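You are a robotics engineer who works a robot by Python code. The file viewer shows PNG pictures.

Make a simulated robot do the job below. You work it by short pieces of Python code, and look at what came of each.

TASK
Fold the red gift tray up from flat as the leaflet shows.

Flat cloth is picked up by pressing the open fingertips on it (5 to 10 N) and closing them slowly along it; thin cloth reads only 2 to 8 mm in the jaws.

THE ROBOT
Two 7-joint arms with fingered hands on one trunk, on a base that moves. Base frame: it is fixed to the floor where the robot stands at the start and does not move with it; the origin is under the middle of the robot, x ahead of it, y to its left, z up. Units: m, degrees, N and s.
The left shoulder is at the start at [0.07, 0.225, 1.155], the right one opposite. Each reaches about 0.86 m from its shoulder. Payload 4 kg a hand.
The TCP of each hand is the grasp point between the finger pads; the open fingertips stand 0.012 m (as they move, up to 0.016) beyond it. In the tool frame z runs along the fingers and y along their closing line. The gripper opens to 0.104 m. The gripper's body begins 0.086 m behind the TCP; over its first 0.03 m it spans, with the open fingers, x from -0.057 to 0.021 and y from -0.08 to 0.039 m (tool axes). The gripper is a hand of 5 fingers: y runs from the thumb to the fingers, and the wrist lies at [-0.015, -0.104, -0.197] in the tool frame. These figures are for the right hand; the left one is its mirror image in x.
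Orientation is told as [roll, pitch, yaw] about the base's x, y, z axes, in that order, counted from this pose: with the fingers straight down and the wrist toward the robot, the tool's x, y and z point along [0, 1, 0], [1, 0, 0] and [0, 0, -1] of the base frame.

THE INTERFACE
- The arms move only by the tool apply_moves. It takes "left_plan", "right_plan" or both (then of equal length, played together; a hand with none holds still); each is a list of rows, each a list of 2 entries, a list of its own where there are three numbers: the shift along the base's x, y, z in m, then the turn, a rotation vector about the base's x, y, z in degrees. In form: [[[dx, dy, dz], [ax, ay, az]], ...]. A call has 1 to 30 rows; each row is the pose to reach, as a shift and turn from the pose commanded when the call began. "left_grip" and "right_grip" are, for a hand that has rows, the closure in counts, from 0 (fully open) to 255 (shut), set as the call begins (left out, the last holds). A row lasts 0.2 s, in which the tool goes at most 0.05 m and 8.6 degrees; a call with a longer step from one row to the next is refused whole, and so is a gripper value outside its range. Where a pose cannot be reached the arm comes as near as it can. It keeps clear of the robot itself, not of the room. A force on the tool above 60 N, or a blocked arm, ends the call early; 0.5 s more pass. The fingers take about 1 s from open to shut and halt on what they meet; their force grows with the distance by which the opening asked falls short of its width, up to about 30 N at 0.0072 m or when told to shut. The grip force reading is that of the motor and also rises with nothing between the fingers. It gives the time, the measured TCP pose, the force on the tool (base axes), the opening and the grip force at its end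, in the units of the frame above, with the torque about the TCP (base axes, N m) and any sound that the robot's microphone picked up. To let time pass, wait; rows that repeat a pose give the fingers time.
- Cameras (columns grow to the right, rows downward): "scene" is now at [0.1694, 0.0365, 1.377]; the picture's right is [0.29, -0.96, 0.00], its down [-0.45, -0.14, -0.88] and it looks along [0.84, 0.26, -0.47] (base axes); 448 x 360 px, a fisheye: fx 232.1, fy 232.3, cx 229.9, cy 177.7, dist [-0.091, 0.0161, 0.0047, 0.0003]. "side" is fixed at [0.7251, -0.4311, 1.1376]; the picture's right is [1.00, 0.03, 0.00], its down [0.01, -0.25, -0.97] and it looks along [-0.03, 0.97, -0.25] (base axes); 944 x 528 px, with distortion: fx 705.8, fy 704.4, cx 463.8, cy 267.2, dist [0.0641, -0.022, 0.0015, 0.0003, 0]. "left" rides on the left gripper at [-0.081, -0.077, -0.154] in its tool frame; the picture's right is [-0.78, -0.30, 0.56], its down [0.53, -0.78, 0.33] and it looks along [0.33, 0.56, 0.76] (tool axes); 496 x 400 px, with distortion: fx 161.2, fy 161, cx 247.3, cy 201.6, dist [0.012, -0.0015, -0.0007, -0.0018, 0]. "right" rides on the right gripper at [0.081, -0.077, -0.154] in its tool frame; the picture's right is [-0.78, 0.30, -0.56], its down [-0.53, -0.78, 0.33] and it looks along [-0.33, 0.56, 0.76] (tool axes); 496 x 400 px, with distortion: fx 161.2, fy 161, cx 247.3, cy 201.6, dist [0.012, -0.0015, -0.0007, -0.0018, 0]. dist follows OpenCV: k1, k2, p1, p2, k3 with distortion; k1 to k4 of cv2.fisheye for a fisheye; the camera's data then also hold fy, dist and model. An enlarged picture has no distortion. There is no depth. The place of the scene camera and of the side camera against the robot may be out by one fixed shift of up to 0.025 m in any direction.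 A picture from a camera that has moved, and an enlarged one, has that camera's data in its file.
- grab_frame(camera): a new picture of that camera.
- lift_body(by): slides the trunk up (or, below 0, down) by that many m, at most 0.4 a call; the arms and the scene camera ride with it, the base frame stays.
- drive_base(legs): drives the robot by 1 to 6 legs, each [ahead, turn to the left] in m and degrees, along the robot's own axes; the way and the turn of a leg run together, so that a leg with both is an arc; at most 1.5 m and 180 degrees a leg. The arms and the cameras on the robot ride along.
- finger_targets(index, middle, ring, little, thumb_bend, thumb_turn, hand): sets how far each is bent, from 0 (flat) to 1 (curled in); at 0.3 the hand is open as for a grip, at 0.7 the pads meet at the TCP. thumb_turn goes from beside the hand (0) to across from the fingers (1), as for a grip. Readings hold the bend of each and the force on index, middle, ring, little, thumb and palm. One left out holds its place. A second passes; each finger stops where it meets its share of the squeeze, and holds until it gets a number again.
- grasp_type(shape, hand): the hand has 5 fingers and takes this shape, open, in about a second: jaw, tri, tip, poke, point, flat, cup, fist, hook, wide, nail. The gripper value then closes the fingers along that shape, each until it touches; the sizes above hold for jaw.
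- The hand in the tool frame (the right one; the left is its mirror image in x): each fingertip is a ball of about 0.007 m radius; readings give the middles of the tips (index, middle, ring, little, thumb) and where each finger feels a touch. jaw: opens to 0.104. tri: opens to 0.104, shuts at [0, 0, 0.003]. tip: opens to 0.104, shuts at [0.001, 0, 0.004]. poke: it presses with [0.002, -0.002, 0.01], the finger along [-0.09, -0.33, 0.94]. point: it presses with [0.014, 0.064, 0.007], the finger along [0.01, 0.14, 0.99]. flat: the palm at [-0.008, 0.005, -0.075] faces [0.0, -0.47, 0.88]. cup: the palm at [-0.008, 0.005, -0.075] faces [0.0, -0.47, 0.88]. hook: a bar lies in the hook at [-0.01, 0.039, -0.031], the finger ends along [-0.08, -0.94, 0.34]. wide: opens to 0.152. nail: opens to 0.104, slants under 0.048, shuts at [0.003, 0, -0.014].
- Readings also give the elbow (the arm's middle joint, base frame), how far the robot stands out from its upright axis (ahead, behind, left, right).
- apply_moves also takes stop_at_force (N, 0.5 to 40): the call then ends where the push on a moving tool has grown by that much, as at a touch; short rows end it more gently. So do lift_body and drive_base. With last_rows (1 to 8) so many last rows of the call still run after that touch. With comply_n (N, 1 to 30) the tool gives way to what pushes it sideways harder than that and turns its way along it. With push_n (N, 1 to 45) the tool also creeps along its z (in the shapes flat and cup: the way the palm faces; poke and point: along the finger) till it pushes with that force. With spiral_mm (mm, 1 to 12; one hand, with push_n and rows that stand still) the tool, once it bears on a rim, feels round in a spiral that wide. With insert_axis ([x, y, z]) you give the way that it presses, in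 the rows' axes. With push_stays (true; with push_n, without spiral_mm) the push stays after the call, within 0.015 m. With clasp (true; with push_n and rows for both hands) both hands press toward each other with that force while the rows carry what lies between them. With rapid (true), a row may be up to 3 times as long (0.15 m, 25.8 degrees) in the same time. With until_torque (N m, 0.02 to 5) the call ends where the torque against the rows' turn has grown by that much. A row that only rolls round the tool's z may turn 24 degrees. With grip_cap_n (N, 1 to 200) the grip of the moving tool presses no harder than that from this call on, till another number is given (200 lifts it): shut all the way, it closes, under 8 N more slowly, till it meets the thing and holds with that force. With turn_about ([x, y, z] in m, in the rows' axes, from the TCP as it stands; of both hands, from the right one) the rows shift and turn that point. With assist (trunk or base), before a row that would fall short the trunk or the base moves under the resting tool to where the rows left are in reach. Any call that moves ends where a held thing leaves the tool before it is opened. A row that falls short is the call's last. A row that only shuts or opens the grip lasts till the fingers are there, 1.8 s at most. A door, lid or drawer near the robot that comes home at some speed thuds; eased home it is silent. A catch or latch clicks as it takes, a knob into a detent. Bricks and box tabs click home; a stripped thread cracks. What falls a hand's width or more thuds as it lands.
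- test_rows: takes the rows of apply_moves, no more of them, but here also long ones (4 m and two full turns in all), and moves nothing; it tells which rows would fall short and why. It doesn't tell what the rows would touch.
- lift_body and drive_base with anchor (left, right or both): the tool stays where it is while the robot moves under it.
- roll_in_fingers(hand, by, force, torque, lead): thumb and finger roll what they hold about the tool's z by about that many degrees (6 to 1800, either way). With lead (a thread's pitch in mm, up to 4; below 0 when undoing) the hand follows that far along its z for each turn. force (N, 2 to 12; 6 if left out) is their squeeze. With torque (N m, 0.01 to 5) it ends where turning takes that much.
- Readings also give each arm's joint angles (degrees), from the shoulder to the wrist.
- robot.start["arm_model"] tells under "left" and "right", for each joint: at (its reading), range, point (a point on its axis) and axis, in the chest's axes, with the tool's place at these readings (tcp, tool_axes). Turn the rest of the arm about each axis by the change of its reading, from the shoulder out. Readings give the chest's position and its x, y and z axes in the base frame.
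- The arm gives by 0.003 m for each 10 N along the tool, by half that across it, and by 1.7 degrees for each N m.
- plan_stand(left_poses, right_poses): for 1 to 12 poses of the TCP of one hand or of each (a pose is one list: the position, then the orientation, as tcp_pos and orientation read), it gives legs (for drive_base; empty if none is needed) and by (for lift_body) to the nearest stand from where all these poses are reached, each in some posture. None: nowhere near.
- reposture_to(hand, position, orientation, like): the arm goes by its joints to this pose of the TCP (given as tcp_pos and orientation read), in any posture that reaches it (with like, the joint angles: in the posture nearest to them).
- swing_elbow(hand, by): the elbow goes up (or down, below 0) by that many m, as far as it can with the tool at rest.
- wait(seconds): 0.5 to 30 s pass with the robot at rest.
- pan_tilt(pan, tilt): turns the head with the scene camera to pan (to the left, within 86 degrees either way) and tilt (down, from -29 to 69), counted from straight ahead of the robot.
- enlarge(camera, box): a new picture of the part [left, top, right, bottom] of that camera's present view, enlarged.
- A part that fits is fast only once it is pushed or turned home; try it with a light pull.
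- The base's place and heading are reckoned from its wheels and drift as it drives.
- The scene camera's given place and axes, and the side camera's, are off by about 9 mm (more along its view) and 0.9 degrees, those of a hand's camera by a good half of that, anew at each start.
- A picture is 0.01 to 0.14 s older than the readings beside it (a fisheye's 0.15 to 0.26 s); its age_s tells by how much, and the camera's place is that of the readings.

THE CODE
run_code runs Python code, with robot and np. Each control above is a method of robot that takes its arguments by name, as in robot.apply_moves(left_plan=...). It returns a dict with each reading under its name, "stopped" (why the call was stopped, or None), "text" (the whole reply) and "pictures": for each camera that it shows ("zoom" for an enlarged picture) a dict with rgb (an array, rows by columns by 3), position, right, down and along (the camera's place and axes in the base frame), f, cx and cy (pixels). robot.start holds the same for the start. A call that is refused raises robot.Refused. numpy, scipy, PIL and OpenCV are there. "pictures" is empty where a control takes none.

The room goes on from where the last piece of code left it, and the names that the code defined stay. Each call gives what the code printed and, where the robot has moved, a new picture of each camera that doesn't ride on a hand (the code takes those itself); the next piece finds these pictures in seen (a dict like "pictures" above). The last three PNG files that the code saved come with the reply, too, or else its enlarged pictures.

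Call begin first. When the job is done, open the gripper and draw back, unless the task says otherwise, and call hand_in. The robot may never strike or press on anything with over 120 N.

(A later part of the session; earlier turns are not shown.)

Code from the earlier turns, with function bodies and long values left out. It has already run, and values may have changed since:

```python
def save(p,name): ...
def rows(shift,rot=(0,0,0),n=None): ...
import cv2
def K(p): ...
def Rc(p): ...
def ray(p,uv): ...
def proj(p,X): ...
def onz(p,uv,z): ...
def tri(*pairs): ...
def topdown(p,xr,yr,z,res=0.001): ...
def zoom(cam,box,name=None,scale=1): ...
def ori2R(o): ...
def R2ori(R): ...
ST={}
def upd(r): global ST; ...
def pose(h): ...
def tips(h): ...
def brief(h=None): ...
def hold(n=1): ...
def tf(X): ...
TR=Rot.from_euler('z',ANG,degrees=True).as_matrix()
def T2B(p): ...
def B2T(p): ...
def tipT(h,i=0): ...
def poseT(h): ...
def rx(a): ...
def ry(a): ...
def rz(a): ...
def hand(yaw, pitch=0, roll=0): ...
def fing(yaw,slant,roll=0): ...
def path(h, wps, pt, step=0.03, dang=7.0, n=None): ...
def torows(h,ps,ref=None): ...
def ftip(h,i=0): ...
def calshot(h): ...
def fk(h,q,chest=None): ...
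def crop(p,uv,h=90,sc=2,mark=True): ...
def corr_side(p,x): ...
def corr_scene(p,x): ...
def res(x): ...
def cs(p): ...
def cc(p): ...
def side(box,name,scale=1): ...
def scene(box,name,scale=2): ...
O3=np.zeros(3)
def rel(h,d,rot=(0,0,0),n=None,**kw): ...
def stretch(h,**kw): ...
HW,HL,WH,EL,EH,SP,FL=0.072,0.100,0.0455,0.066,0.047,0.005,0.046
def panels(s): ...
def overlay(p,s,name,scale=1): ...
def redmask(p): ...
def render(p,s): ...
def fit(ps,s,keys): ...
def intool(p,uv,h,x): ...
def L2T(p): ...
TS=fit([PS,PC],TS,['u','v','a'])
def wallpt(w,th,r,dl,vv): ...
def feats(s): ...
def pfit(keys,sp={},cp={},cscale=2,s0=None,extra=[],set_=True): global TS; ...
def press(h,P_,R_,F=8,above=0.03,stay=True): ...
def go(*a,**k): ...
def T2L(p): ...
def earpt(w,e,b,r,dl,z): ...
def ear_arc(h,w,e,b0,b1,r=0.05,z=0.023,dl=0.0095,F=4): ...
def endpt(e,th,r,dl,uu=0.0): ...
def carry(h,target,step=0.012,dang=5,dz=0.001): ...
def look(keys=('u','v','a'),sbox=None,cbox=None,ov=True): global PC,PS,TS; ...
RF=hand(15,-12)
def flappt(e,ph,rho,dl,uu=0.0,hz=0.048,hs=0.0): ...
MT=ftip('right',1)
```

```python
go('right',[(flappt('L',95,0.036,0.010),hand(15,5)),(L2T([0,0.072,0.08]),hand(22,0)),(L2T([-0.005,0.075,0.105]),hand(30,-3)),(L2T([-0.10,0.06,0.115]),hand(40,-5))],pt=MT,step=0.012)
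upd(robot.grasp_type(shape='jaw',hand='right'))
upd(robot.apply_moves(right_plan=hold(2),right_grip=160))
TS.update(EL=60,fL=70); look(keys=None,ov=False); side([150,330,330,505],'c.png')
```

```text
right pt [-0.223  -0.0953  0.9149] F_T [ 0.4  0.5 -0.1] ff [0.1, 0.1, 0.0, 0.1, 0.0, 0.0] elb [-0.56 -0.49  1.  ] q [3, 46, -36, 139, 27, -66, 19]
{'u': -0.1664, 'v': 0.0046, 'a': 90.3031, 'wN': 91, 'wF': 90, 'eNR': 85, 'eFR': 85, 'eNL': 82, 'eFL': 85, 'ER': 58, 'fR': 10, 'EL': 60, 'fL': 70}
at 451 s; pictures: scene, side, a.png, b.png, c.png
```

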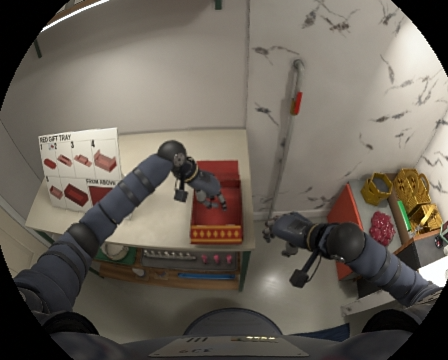

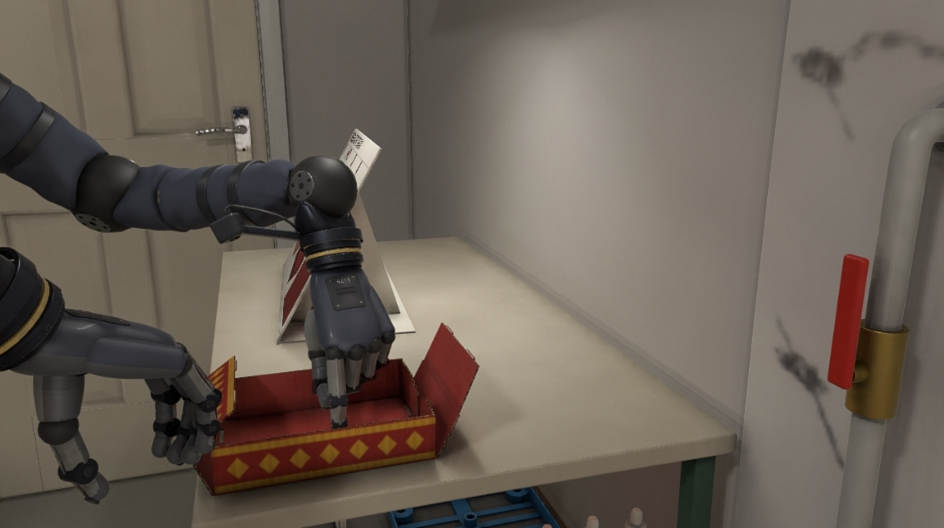

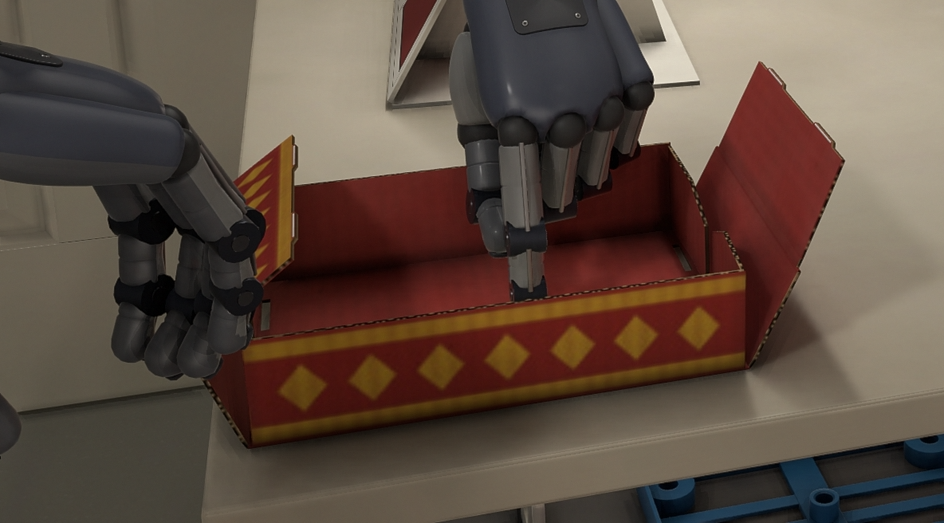

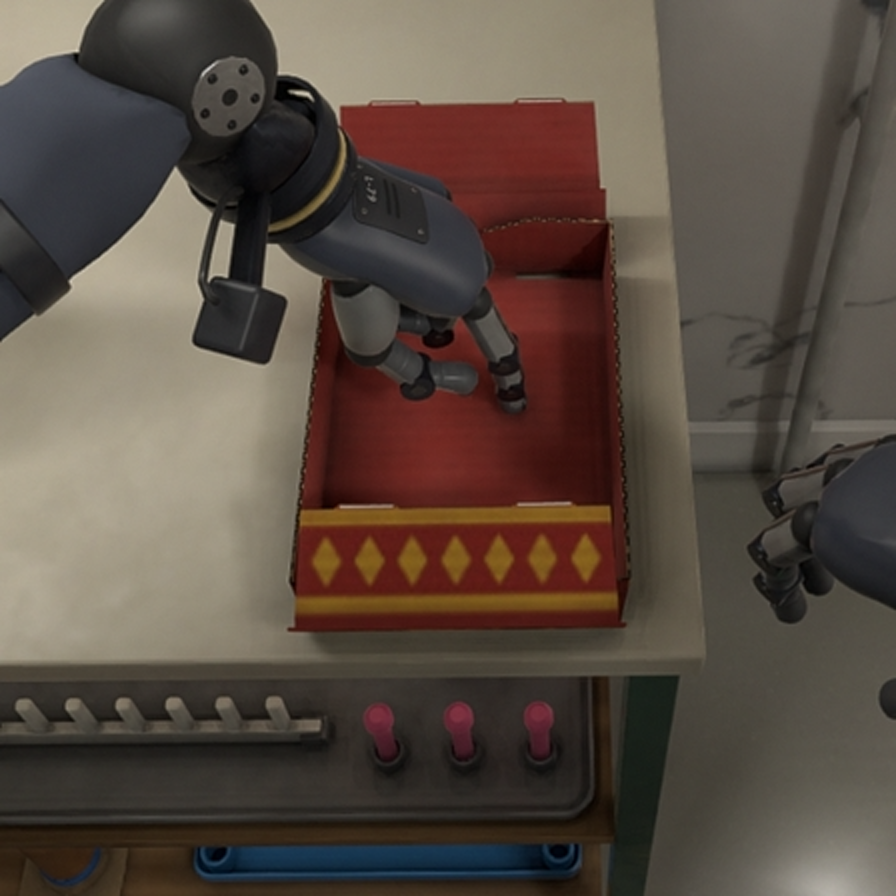

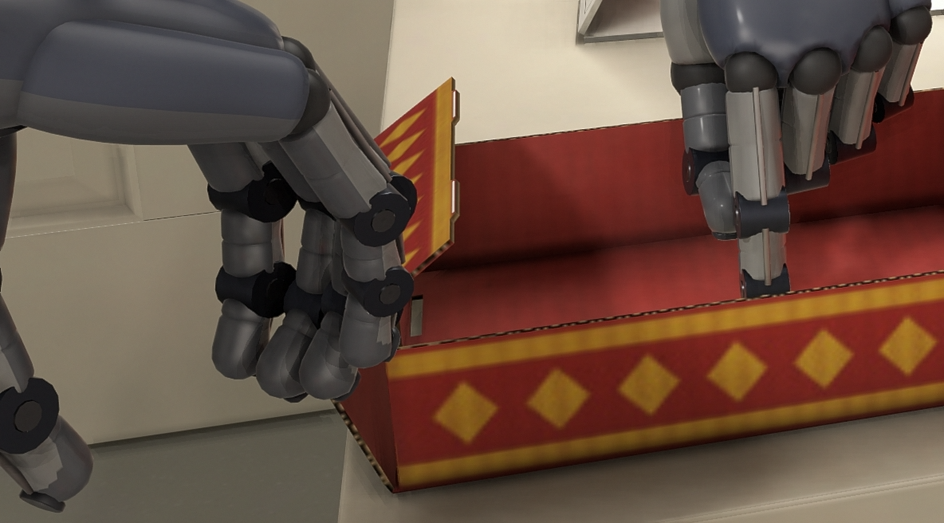

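```python
EH=0.048
pfit(['u','v','a','EL','fL'],sp={'wNR':(745,271),'wFR':(669,143),'fNL':(291,259),'fFL':(294,135),'bNL':(249,446),'bNR':(747,367)},cp={'fNL':(610,506),'fFL':(301,509),'ENL':(626,625),'EFL':(290,630)})
rel('left',[0,0,0.012])
press('left',L2T([-0.015,-0.025,0]),hand(-70,0,10),F=4,above=0.012,stay=False)
rel('left',[0.065,0.0,0],n=22,push_n=4)
TS['u']+=0.06
look()
```

```text
{'u': -0.1661, 'v': 0.0033, 'a': 90.1153, 'wN': 91, 'wF': 90, 'eNR': 85, 'eFR': 85, 'eNL': 82, 'eFL': 85, 'ER': 58, 'fR': 10, 'EL': 67.1218, 'fL': 80.2396} res mm [-0.4 -0.4  0.3  0.9 -0.1  0.  -0.8  0.7 -0.3  0.5  0.4  0.3 -0.6 -0.2
  0.6  0.8 -1.1 -0.7  0.5 -0.6]
left tcp [-0.1509  0.0466  0.8299] F_T [-0.3 -0.3  0.4] ff [0.1, 0.0, 0.0, 0.0, 0.0, 0.0] elb [-0.38  0.3   1.02]
STOPPED stopped in row 11 (left hand): the force on the tool changed by as much as was asked; the commanded pose now lies on the row's line, as far along as the tool got
left tcp [-0.1481  0.0497  0.8103] F_T [-0.4 -0.1  3.8] ff [3.8, 0.1, 0.0, 0.0, 0.0, 0.1] elb [-0.44  0.34  0.99]
[-0.1396 -0.015   0.8079] ['left_touch: [[-0.018, 0.067, 0.0048], -, -, -, -]'] [-0.0144, 0.0637, 0.0004]
left tcp [-0.0848  0.0502  0.8123] F_T [ 0.6 -0.2  2.5] ff [2.3, 0.0, 0.1, 0.0, 0.0, 0.0] elb [-0.4   0.31  1.  ]
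{'u': -0.1049, 'v': 0.0033, 'a': 90.8024, 'wN': 91, 'wF': 90, 'eNR': 85, 'eFR': 85, 'eNL': 82, 'eFL': 85, 'ER': 58, 'fR': 10, 'EL': 67.1218, 'fL': 80.2396}
at 462 s; pictures: scene, side, a.png, b.png
```

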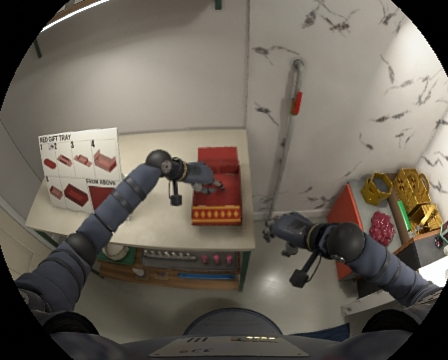

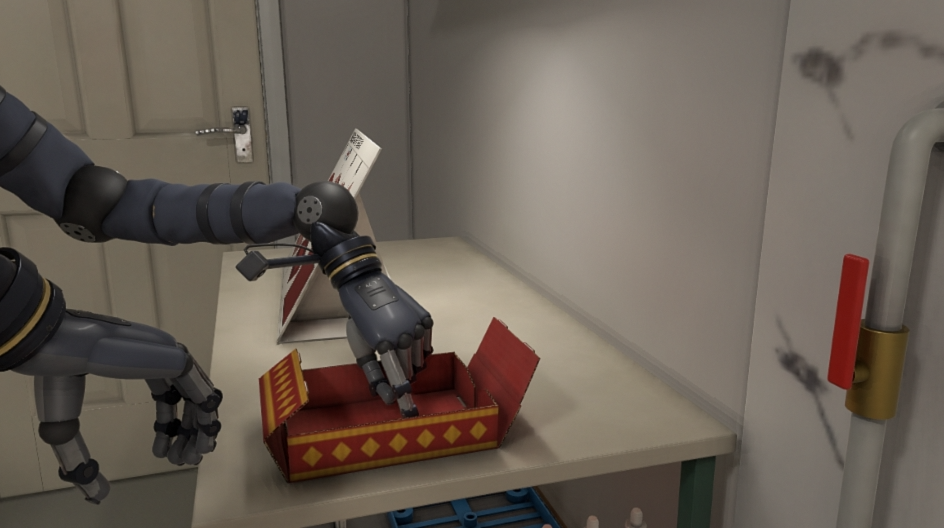

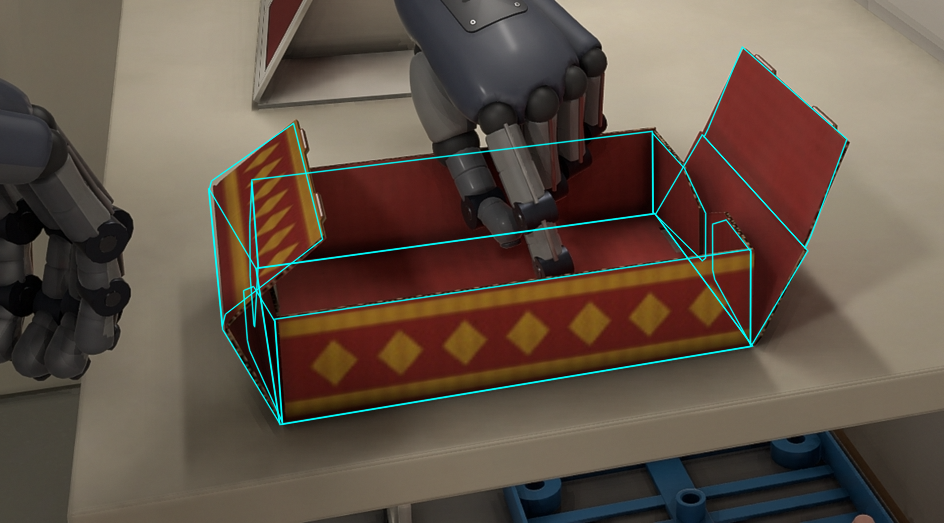

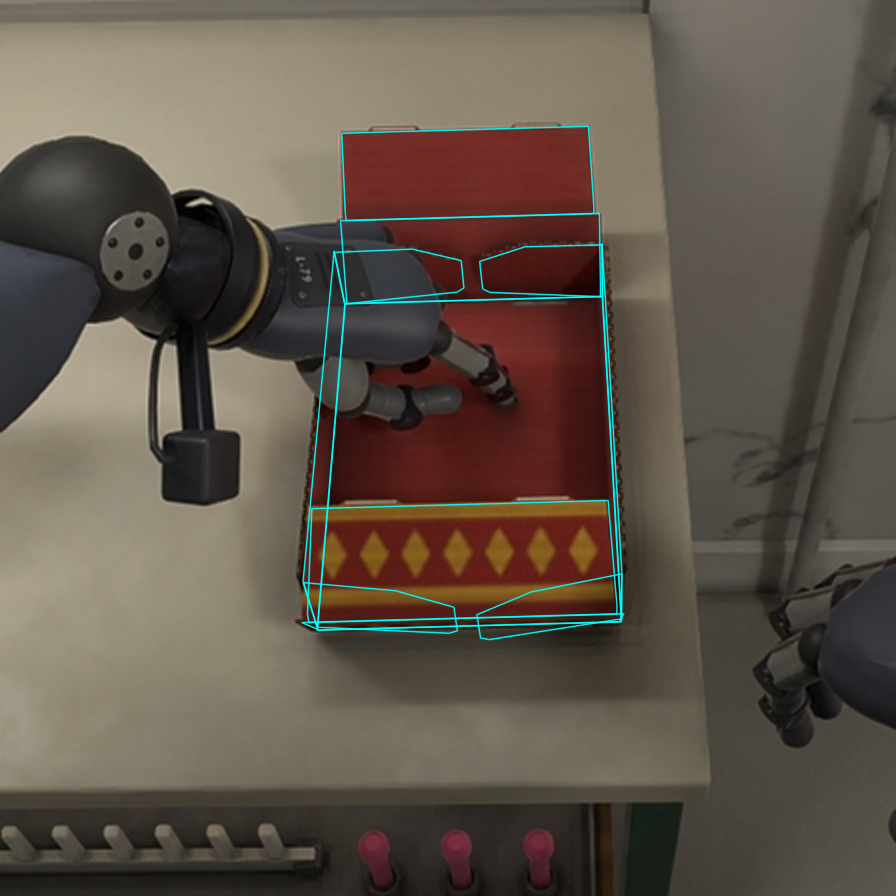

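```python
rel('left',[0,0,0.012])
press('left',L2T([-0.018,-0.02,0]),hand(-80,12,0),F=10,above=0.012)
look(ov=False)
def sz(e,s,z,uu=0.008): return L2T([uu if e=='L' else -uu,(1 if e=='L' else -1)*(HL+s),z])
def jawR(e,tau): return hand(TS['a']+(-90 if e=='L' else 90),-tau)
def szt(e): 
    t=T2L(B2T(tips('right'))); t[:,1]=(1 if e=='L' else -1)*t[:,1]-HL; return np.round(t[:,[1,2,0]],4)
upd(robot.apply_moves(right_plan=hold(2),right_grip=165)); upd(robot.wait(seconds=0.5)); TH=ftip('right',4); print(ST['right_fingertips'])
go('right',[(sz('L',0.035,0.085,-0.05),hand(15,-25)),(sz('L',0.032,0.07),jawR('L',32))],pt=TH,step=0.015)
print(szt('L'))
go('right',[(sz('L',0.028,0.045),None),(sz('L',0.018,0.034),None),(sz('L',0.0115,0.032),None)],pt=TH,step=0.003,stop_at_force=6)
print(szt('L')); brief('right')
look(keys=None,ov=False); side([210,320,400,490],'a.png')
```

```text
left tcp [-0.085   0.0485  0.8209] F_T [0.2 0.2 0. ] ff [0.0, 0.0, 0.0, 0.0, 0.0, 0.0] elb [-0.4   0.32  1.01]
STOPPED stopped in row 10 (left hand): the force on the tool changed by as much as was asked; the commanded pose now lies on the row's line, as far along as the tool got
left tcp [-0.0809  0.0489  0.8193] F_T [-0.6  1.9 11. ] ff [11.2, 0.0, 0.0, 0.0, 0.0, 0.0] elb [-0.35  0.27  1.04]
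[-0.0832 -0.0142  0.8075] ['left_touch: [[-0.0128, 0.0698, 0.005], -, -, -, -]'] [-0.0132, 0.0628, 0.0002]
{'u': -0.1044, 'v': 0.003, 'a': 90.7729, 'wN': 91, 'wF': 90, 'eNR': 85, 'eFR': 85, 'eNL': 82, 'eFL': 85, 'ER': 58, 'fR': 10, 'EL': 67.1218, 'fL': 80.2396}
[[0.0058, 0.0257, 0.0033], [-0.0113, 0.0259, 0.0043], [-0.027, 0.0252, -0.0003], [-0.0425, 0.0285, -0.0127], [-0.0002, -0.026, 0.0033]]
right pt [-0.2339  0.0087  0.8741] F_T [ 0.2  0.2 -0.8] ff [0.1, 0.0, 0.0, 0.0, 0.1, 0.1] elb [-0.56 -0.26  0.91] q [3, 2, -56, 111, -52, -70, 56]
[[-0.0145  0.1     0.0133]
 [-0.0151  0.0993 -0.0038]
 [-0.012   0.1029 -0.0195]
 [-0.0081  0.1153 -0.0349]
 [ 0.0294  0.0726  0.0074]]
right pt [-0.2181  0.009   0.833 ] F_T [ 0.3 -1.4 -0.4] ff [0.1, 0.3, 0.1, 0.0, 0.0, 0.1] elb [-0.56 -0.26  0.91] q [4, 2, -55, 103, -53, -64, 62]
[[-0.0302  0.0589  0.0136]
 [-0.0305  0.0585 -0.0034]
 [-0.0279  0.0618 -0.0191]
 [-0.0241  0.0741 -0.0346]
 [ 0.0136  0.0315  0.0076]]
right [0.5296, 0.1937, 0.8496] [-0.2, -32.0, 19.6] F [0.7, -1.2, -0.4] ff [0.1, 0.3, 0.1, 0.0, 0.0, 0.1] op 0.0365
  > left_touch: [[-0.0133, 0.0692, 0.0051], -, -, -, -]
  > right_touch: [-, [-0.0087, 0.0241, 0.0121], -, -, -]
{'u': -0.1044, 'v': 0.003, 'a': 90.7729, 'wN': 91, 'wF': 90, 'eNR': 85, 'eFR': 85, 'eNL': 82, 'eFL': 85, 'ER': 58, 'fR': 10, 'EL': 67.1218, 'fL': 80.2396}
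at 478 s; pictures: scene, side, b.png, a.png
```

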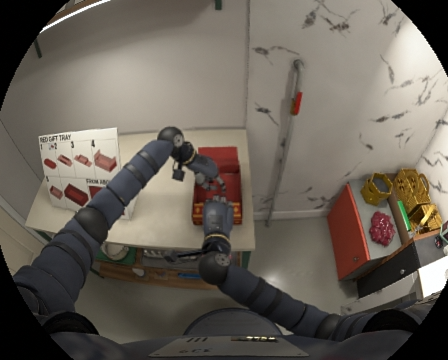

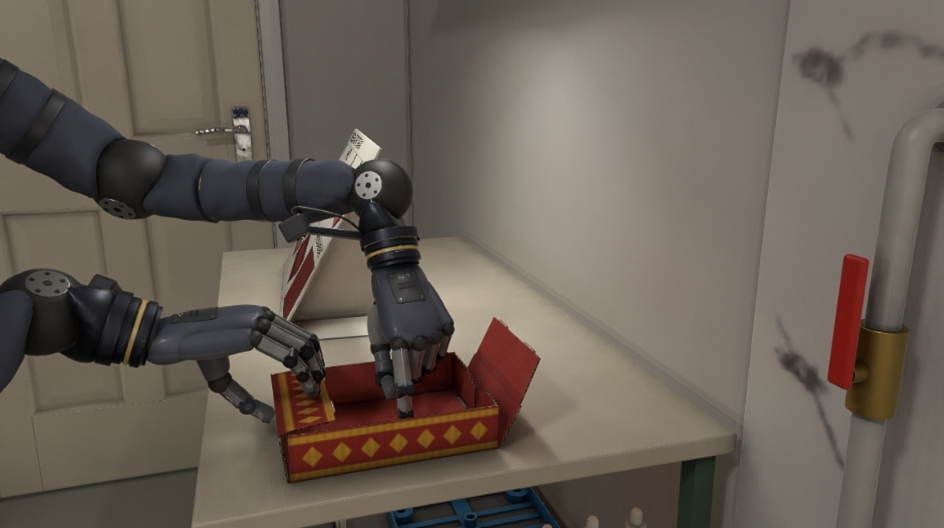

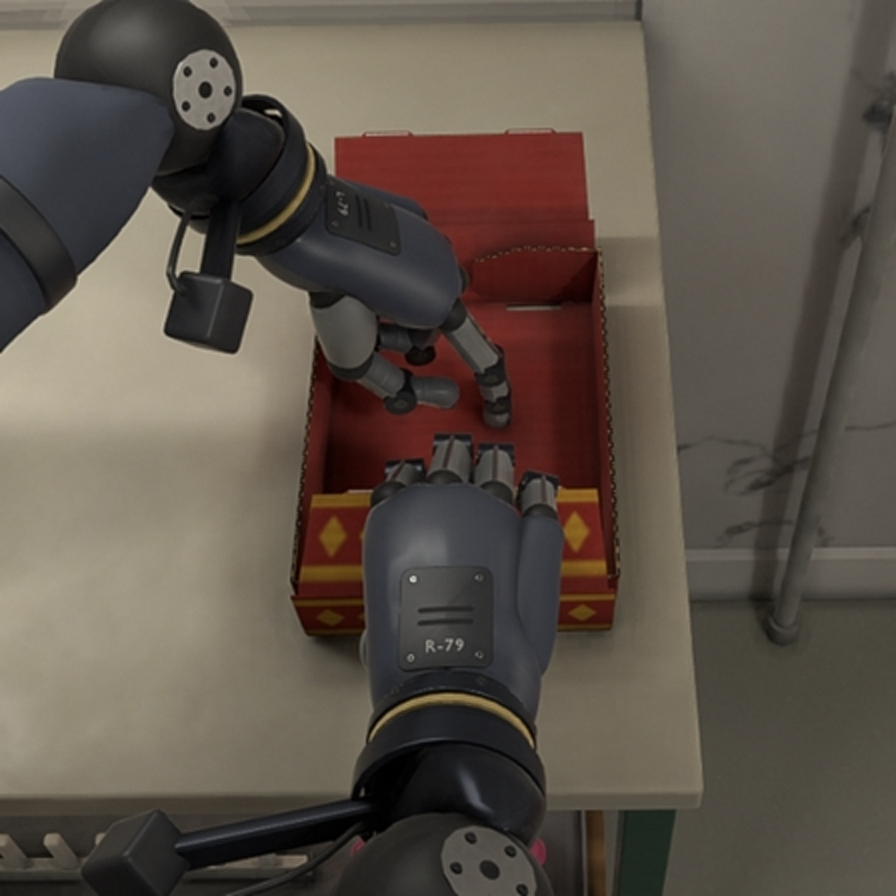

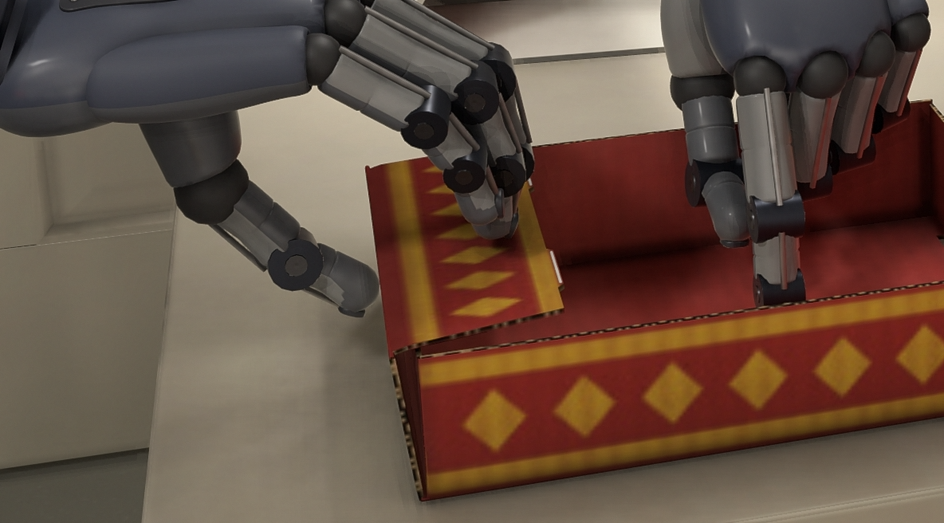

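```python
go('right',[(sz('L',0.009,0.032),None)],pt=TH,step=0.0015); print(szt('L')[[1,4]])
go('right',[(sz('L',0.009,0.030),jawR('L',20))],pt=TH,step=0.003,dang=2); print(szt('L')[[1,4]])
def grip(g,n=2,**k):
    upd(robot.apply_moves(right_plan=hold(n),right_grip=g,**k))
    print('grip',g,ST['right_opening'],'ff',ST['right_finger forces'],'F',np.round(np.array(ST['right_wrist_force'])@TR,1),ST['stopped'] or '')
    for l in ST['text'].split('\n'):
        if any(w in l for w in ['sound','click','heard','micro']): print('  >',l)
grip(175,grip_cap_n=15); TH=ftip('right',4)
go('right',[(sz('L',0.009,0.028),jawR('L',10))],pt=TH,step=0.003,dang=2); print(szt('L')[[1,4]])
look(keys=None,ov=False); side([210,320,400,490],'a.png')
```

```text
right pt [-0.2123  0.011   0.8339] F_T [-0.3  0.2  0.3] ff [0.0, 0.3, 0.1, 0.0, 0.6, 0.1] elb [-0.56 -0.26  0.91] q [4, 2, -54, 102, -53, -64, 62]
[[-0.0362  0.0592 -0.0009]
 [ 0.0088  0.0319  0.0096]]
right pt [-0.2133  0.0083  0.8311] F_T [-0.3 -0.5  0.3] ff [0.0, 0.9, 0.0, 0.0, 0.1, 0.0] elb [-0.54 -0.25  0.91] q [7, 0, -50, 104, -37, -71, 52]
[[-0.0393  0.0449 -0.0045]
 [ 0.009   0.03    0.0074]]
grip 175 0.0305 ff [0.1, 0.9, 0.0, 0.0, 2.5, 0.1] F [-1.8  0.3  0.3] 
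right pt [-0.2135  0.0094  0.8315] F_T [-0.5  0.3  1. ] ff [0.4, 0.5, 0.1, 0.0, 0.1, 0.0] elb [-0.52 -0.24  0.91] q [10, -1, -49, 103, -29, -77, 48]
STOPPED stopped in row 5 (right hand): the held thing left the tool; the commanded pose is now the measured one
[[-0.0361  0.0399 -0.0033]
 [ 0.0107  0.0293  0.0075]]
{'u': -0.1044, 'v': 0.003, 'a': 90.7729, 'wN': 91, 'wF': 90, 'eNR': 85, 'eFR': 85, 'eNL': 82, 'eFL': 85, 'ER': 58, 'fR': 10, 'EL': 67.1218, 'fL': 80.2396}
at 483 s; pictures: scene, side, b.png, a.png
```

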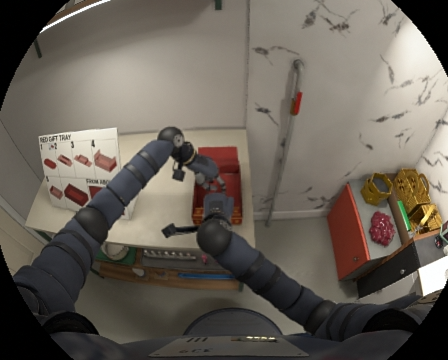

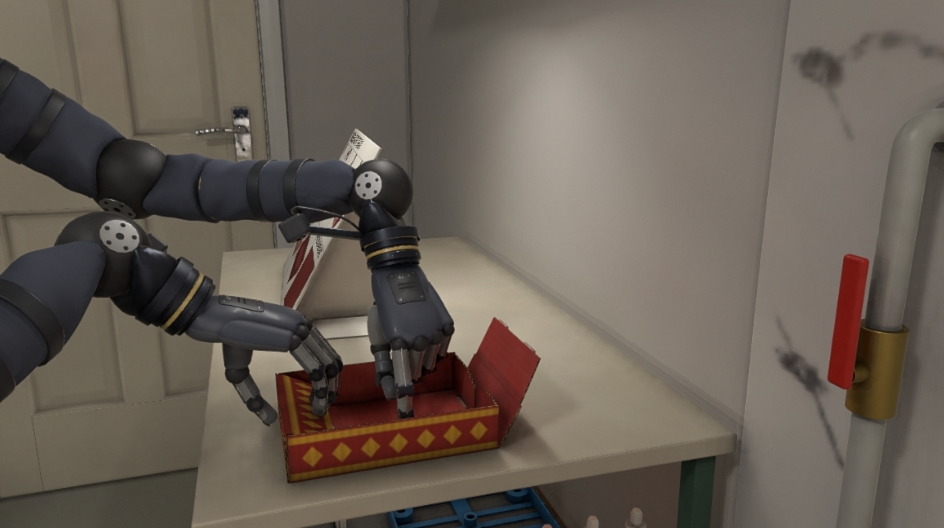

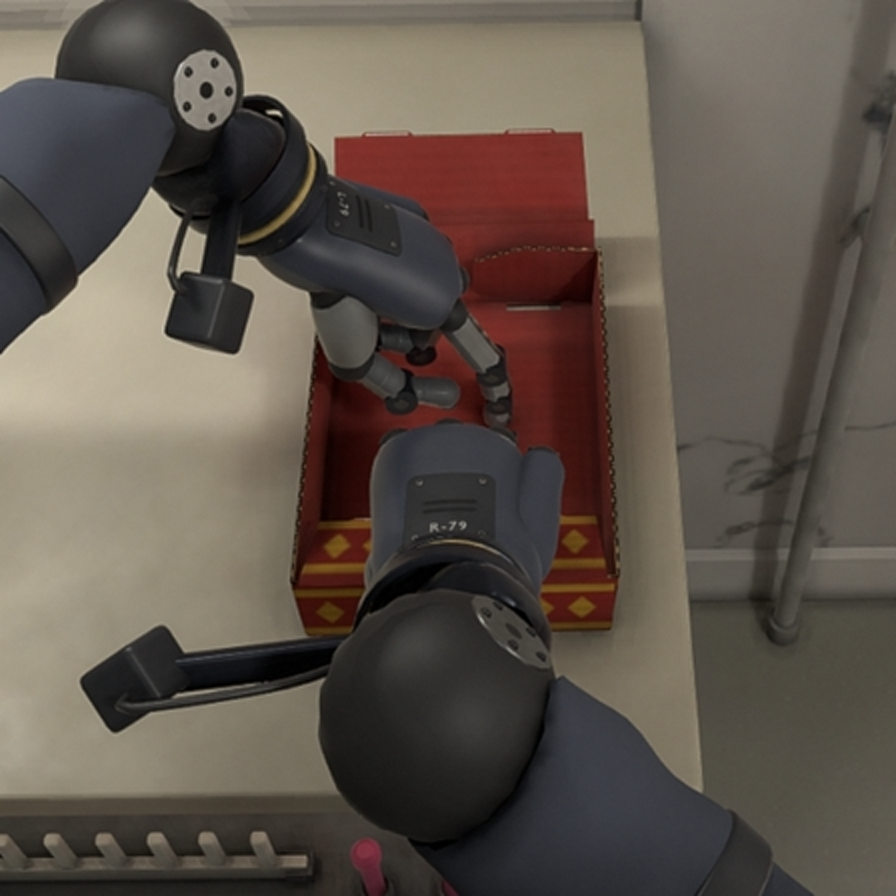

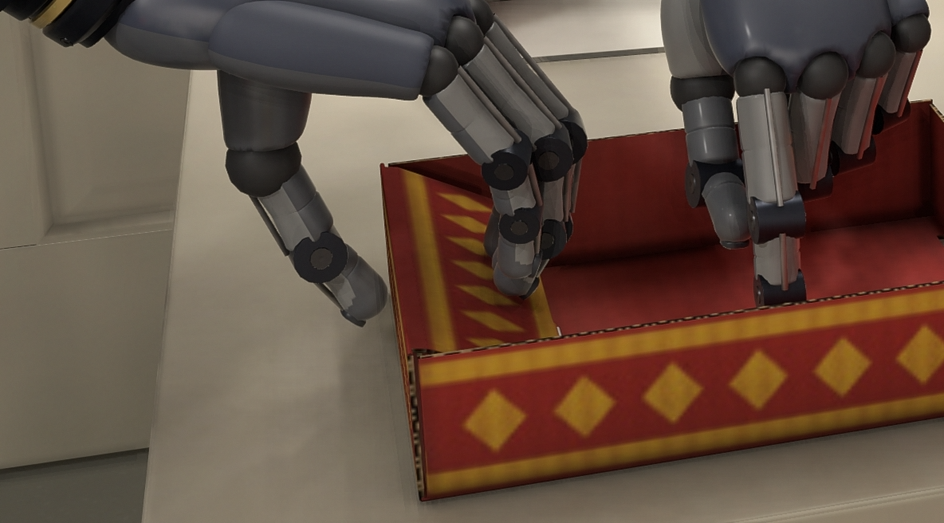

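```python
go('right',[(sz('L',0.009,0.027),jawR('L',0))],pt=TH,step=0.003,dang=2); print(szt('L')[[1,4]])
for g in (187,199):
    TH=ftip('right',4)
    go('right',[(sz('L',0.0115,0.026),jawR('L',0))],pt=TH,step=0.002,quiet=True)
    grip(g); print(szt('L')[[1,4]])
look(keys=None,ov=False); side([210,320,400,490],'a.png')
```

```text
right pt [-0.2131  0.0095  0.8284] F_T [0.1 0.6 1.2] ff [0.0, 1.6, 0.1, 0.0, 0.0, 0.1] elb [-0.48 -0.24  0.93] q [18, -1, -48, 99, -14, -87, 47]
[[-0.0363  0.0258 -0.0031]
 [ 0.0105  0.0266  0.0075]]
grip 187 0.0245 ff [0.7, 1.2, 0.1, 0.0, 3.5, 0.0] F [-1.9 -0.3  1.5] 
[[-0.0293  0.024  -0.0028]
 [ 0.0075  0.0272  0.0077]]
STOPPED stopped in row 3 (right hand): the held thing left the tool; the commanded pose is now the measured one
grip 199 0.0218 ff [1.6, 0.7, 0.0, 0.0, 4.8, 0.0] F [-2.4 -0.1  0.1] 
[[-0.0258  0.0263 -0.0024]
 [ 0.0055  0.0271  0.0097]]
{'u': -0.1044, 'v': 0.003, 'a': 90.7729, 'wN': 91, 'wF': 90, 'eNR': 85, 'eFR': 85, 'eNL': 82, 'eFL': 85, 'ER': 58, 'fR': 10, 'EL': 67.1218, 'fL': 80.2396}
at 490 s; pictures: scene, side, b.png, a.png
```

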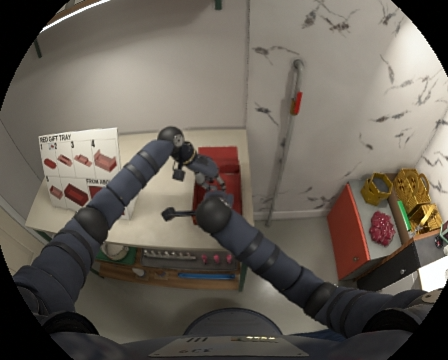

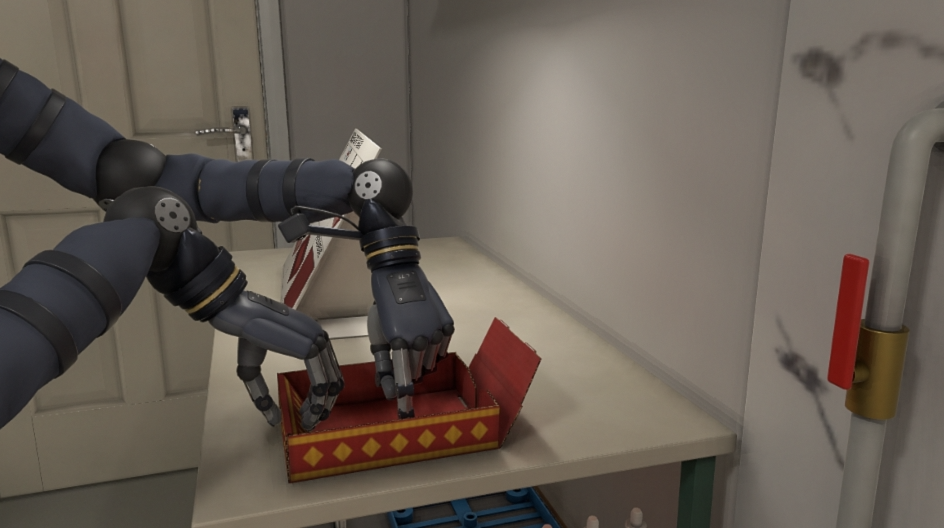

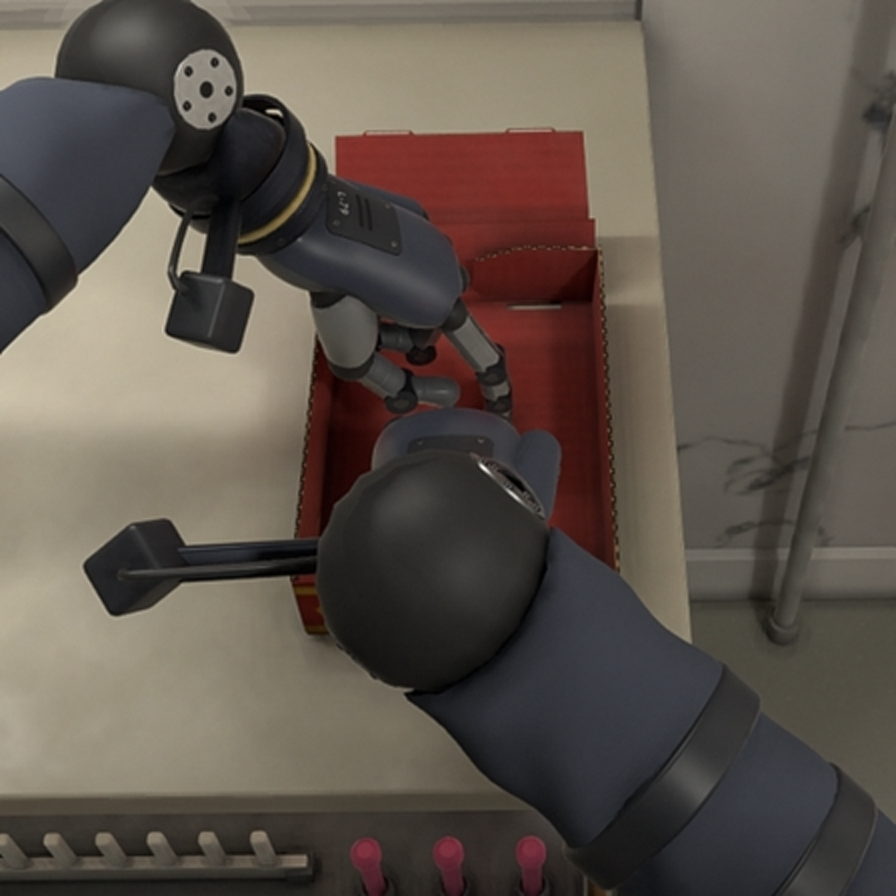

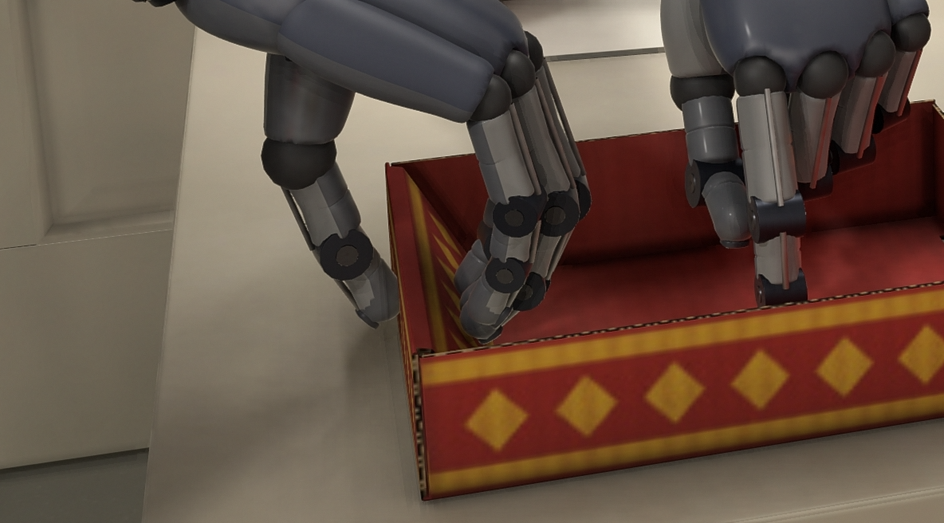

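```python
for g,s in ((211,-0.007),(223,-0.0045),(238,-0.003)):
    go('right',[(sz('L',s,0.028),jawR('L',0))],pt=O3,step=0.002,quiet=True)
    grip(g); print(szt('L')[[0,1,4]])
print(ST['text'])
look(keys=None,ov=False); side([210,320,400,490],'a.png')
p=robot.grab_frame(camera='left')['pictures']['left']; save(cv2.resize(p['rgb'],None,fx=2,fy=2,interpolation=cv2.INTER_CUBIC),'c.png')
```

```text
STOPPED stopped in row 2 (right hand): the held thing left the tool; the commanded pose is now the measured one
grip 211 0.0174 ff [1.8, 0.3, 0.2, 0.0, 3.5, 0.0] F [-0.6 -0.9 -0.5] 
[[-0.022   0.0254  0.0145]
 [-0.0233  0.0261 -0.0041]
 [ 0.004   0.0271  0.007 ]]
STOPPED stopped in row 3 (right hand): the held thing left the tool; the commanded pose is now the measured one
grip 223 0.0148 ff [3.3, 2.6, 2.1, 0.0, 7.0, 0.0] F [ 1.2 -0.8  0.5] 
[[-0.0204  0.0263  0.014 ]
 [-0.0204  0.025  -0.0027]
 [ 0.0047  0.0267  0.0089]]
grip 238 0.0137 ff [7.5, 5.4, 3.7, 0.0, 11.6, 0.1] F [4.9 0.  3.4] 
[[-0.0176  0.0246  0.0133]
 [-0.0176  0.0239 -0.004 ]
 [ 0.0074  0.0261  0.0086]]
clock: 496.6
left_tcp_pos: [0.6269, 0.2664, 0.8199]
left_orientation: [0.1, 10.3, -61.4]
left_wrist_force: [-1.6, 0.4, 10.8]
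left_mean force: [-1.72, 0.21, 10.65]
left_still pressing with: 10
left_torque: [-0.67, -0.19, -0.1]
left_opening: 0.0002
left_gripper_force: 0.1
left_shape: point
left_bend: [0.29, 1.0, 1.0, 1.0, 0.99, 0.87]
left_finger forces: [10.5, 0.1, 0.0, 0.0, 0.0, 0.0]
left_fingertips: [[-0.0135, 0.0632, -0.0001], [0.0104, -0.0066, -0.0589], [0.0248, -0.0104, -0.0632], [0.0372, -0.0093, -0.067], [-0.0178, 0.0308, -0.0273]]
left_touch: [[-0.0122, 0.0693, 0.005], -, -, -, -]
left_joint angles: [48.7, 17.0, -50.1, 64.8, 64.6, -74.3, -50.1]
left_elbow: [0.303, 0.3963, 1.035]
right_tcp_pos: [0.5261, 0.1918, 0.8296]
right_orientation: [0.1, -0.3, 19.5]
right_wrist_force: [4.6, 1.6, 3.4]
right_mean force: [3.97, 1.63, 2.68]
right_torque: [-0.01, -0.1, 0.13]
right_opening: 0.0137
right_gripper_force: 14.9
right_shape: jaw
right_bend: [0.65, 0.65, 0.65, 0.69, 0.66, 1.0]
right_finger forces: [7.5, 5.4, 3.7, 0.0, 11.6, 0.1]
right_fingertips: [[0.0061, 0.0148, 0.0036], [-0.0112, 0.0148, 0.0043], [-0.0269, 0.0129, 0.0005], [-0.043, 0.0109, -0.0125], [0.0014, -0.0102, 0.0019]]
right_touch: [[0.0057, 0.01, 0.0052], [-0.011, 0.0098, 0.0054], [-0.0268, 0.0083, 0.0021], -, [0.0005, -0.0049, 0.0021]]
right_joint angles: [17.1, -0.8, -49.4, 101.0, -15.6, -88.0, 47.6]
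right_elbow: [0.3402, -0.1362, 0.928]
right joints allow a turn about the tool's z of: [10.0, -180.0]
trunk travel left (down, up): [-0.732, 0.208]
robot x, y, heading: [0.1056, -0.0031, 19.0]
stands out: [0.651, 0.27, 0.388, 0.308]
chest position: [0.1015, -0.0003, 1.2376]
chest axes: [[0.9456, 0.3254, 0.0009], [-0.3254, 0.9456, -0.0001], [-0.0009, -0.0002, 1.0]]
head pan, tilt: [0.0, 50.0]
{'u': -0.1044, 'v': 0.003, 'a': 90.7729, 'wN': 91, 'wF': 90, 'eNR': 85, 'eFR': 85, 'eNL': 82, 'eFL': 85, 'ER': 58, 'fR': 10, 'EL': 67.1218, 'fL': 80.2396}
at 497 s; pictures: scene, side, b.png, a.png, c.png
```

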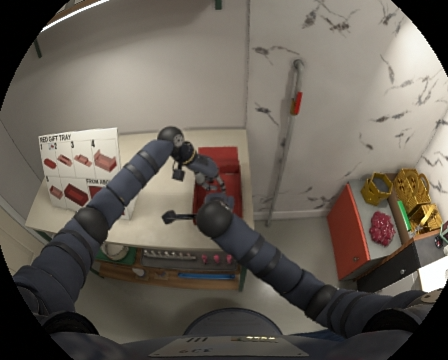

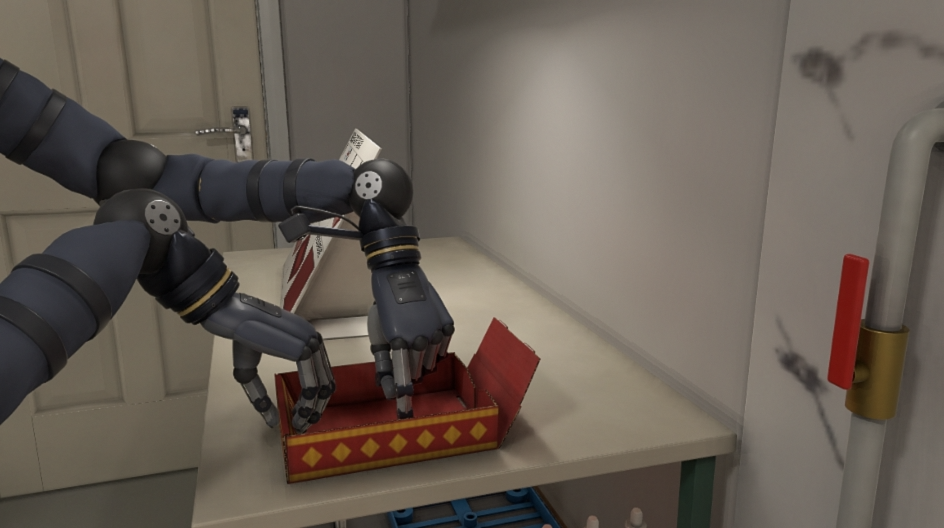

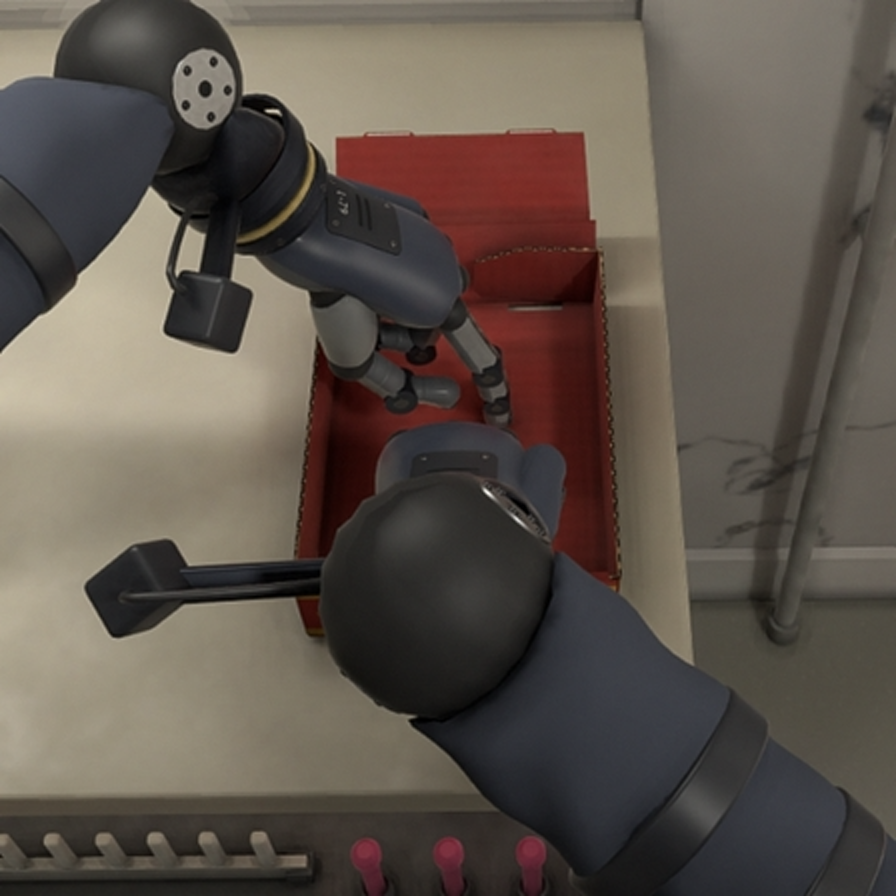

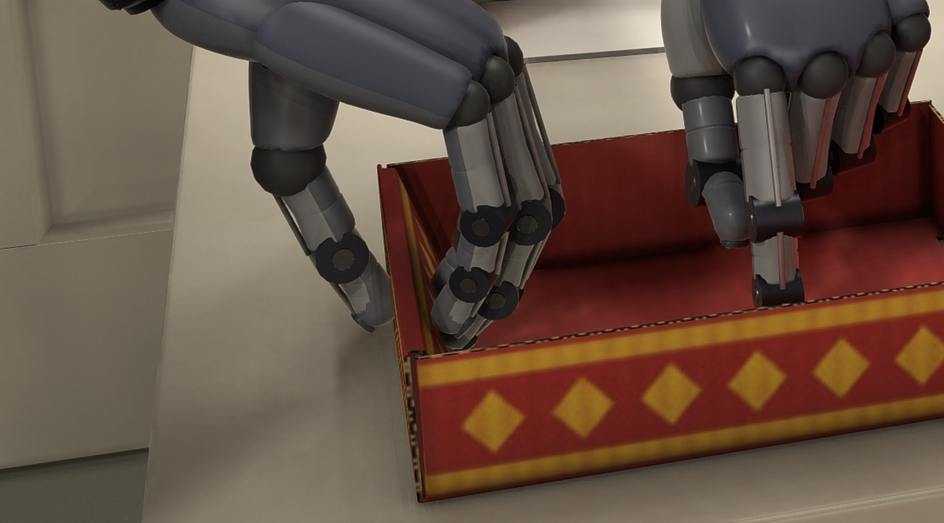

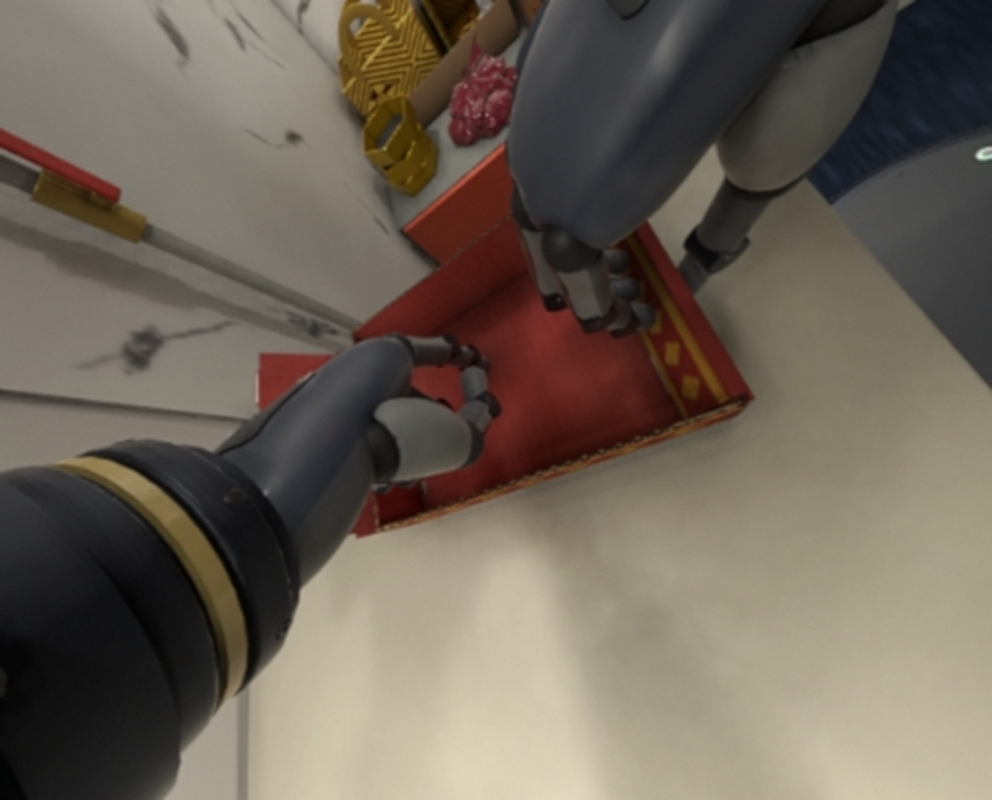

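```python
z=zoom('left',[295,120,395,220],'a.png',2)
side([262,400,342,480],'b.png')
```

```text
at 497 s; pictures: a.png, b.png
```

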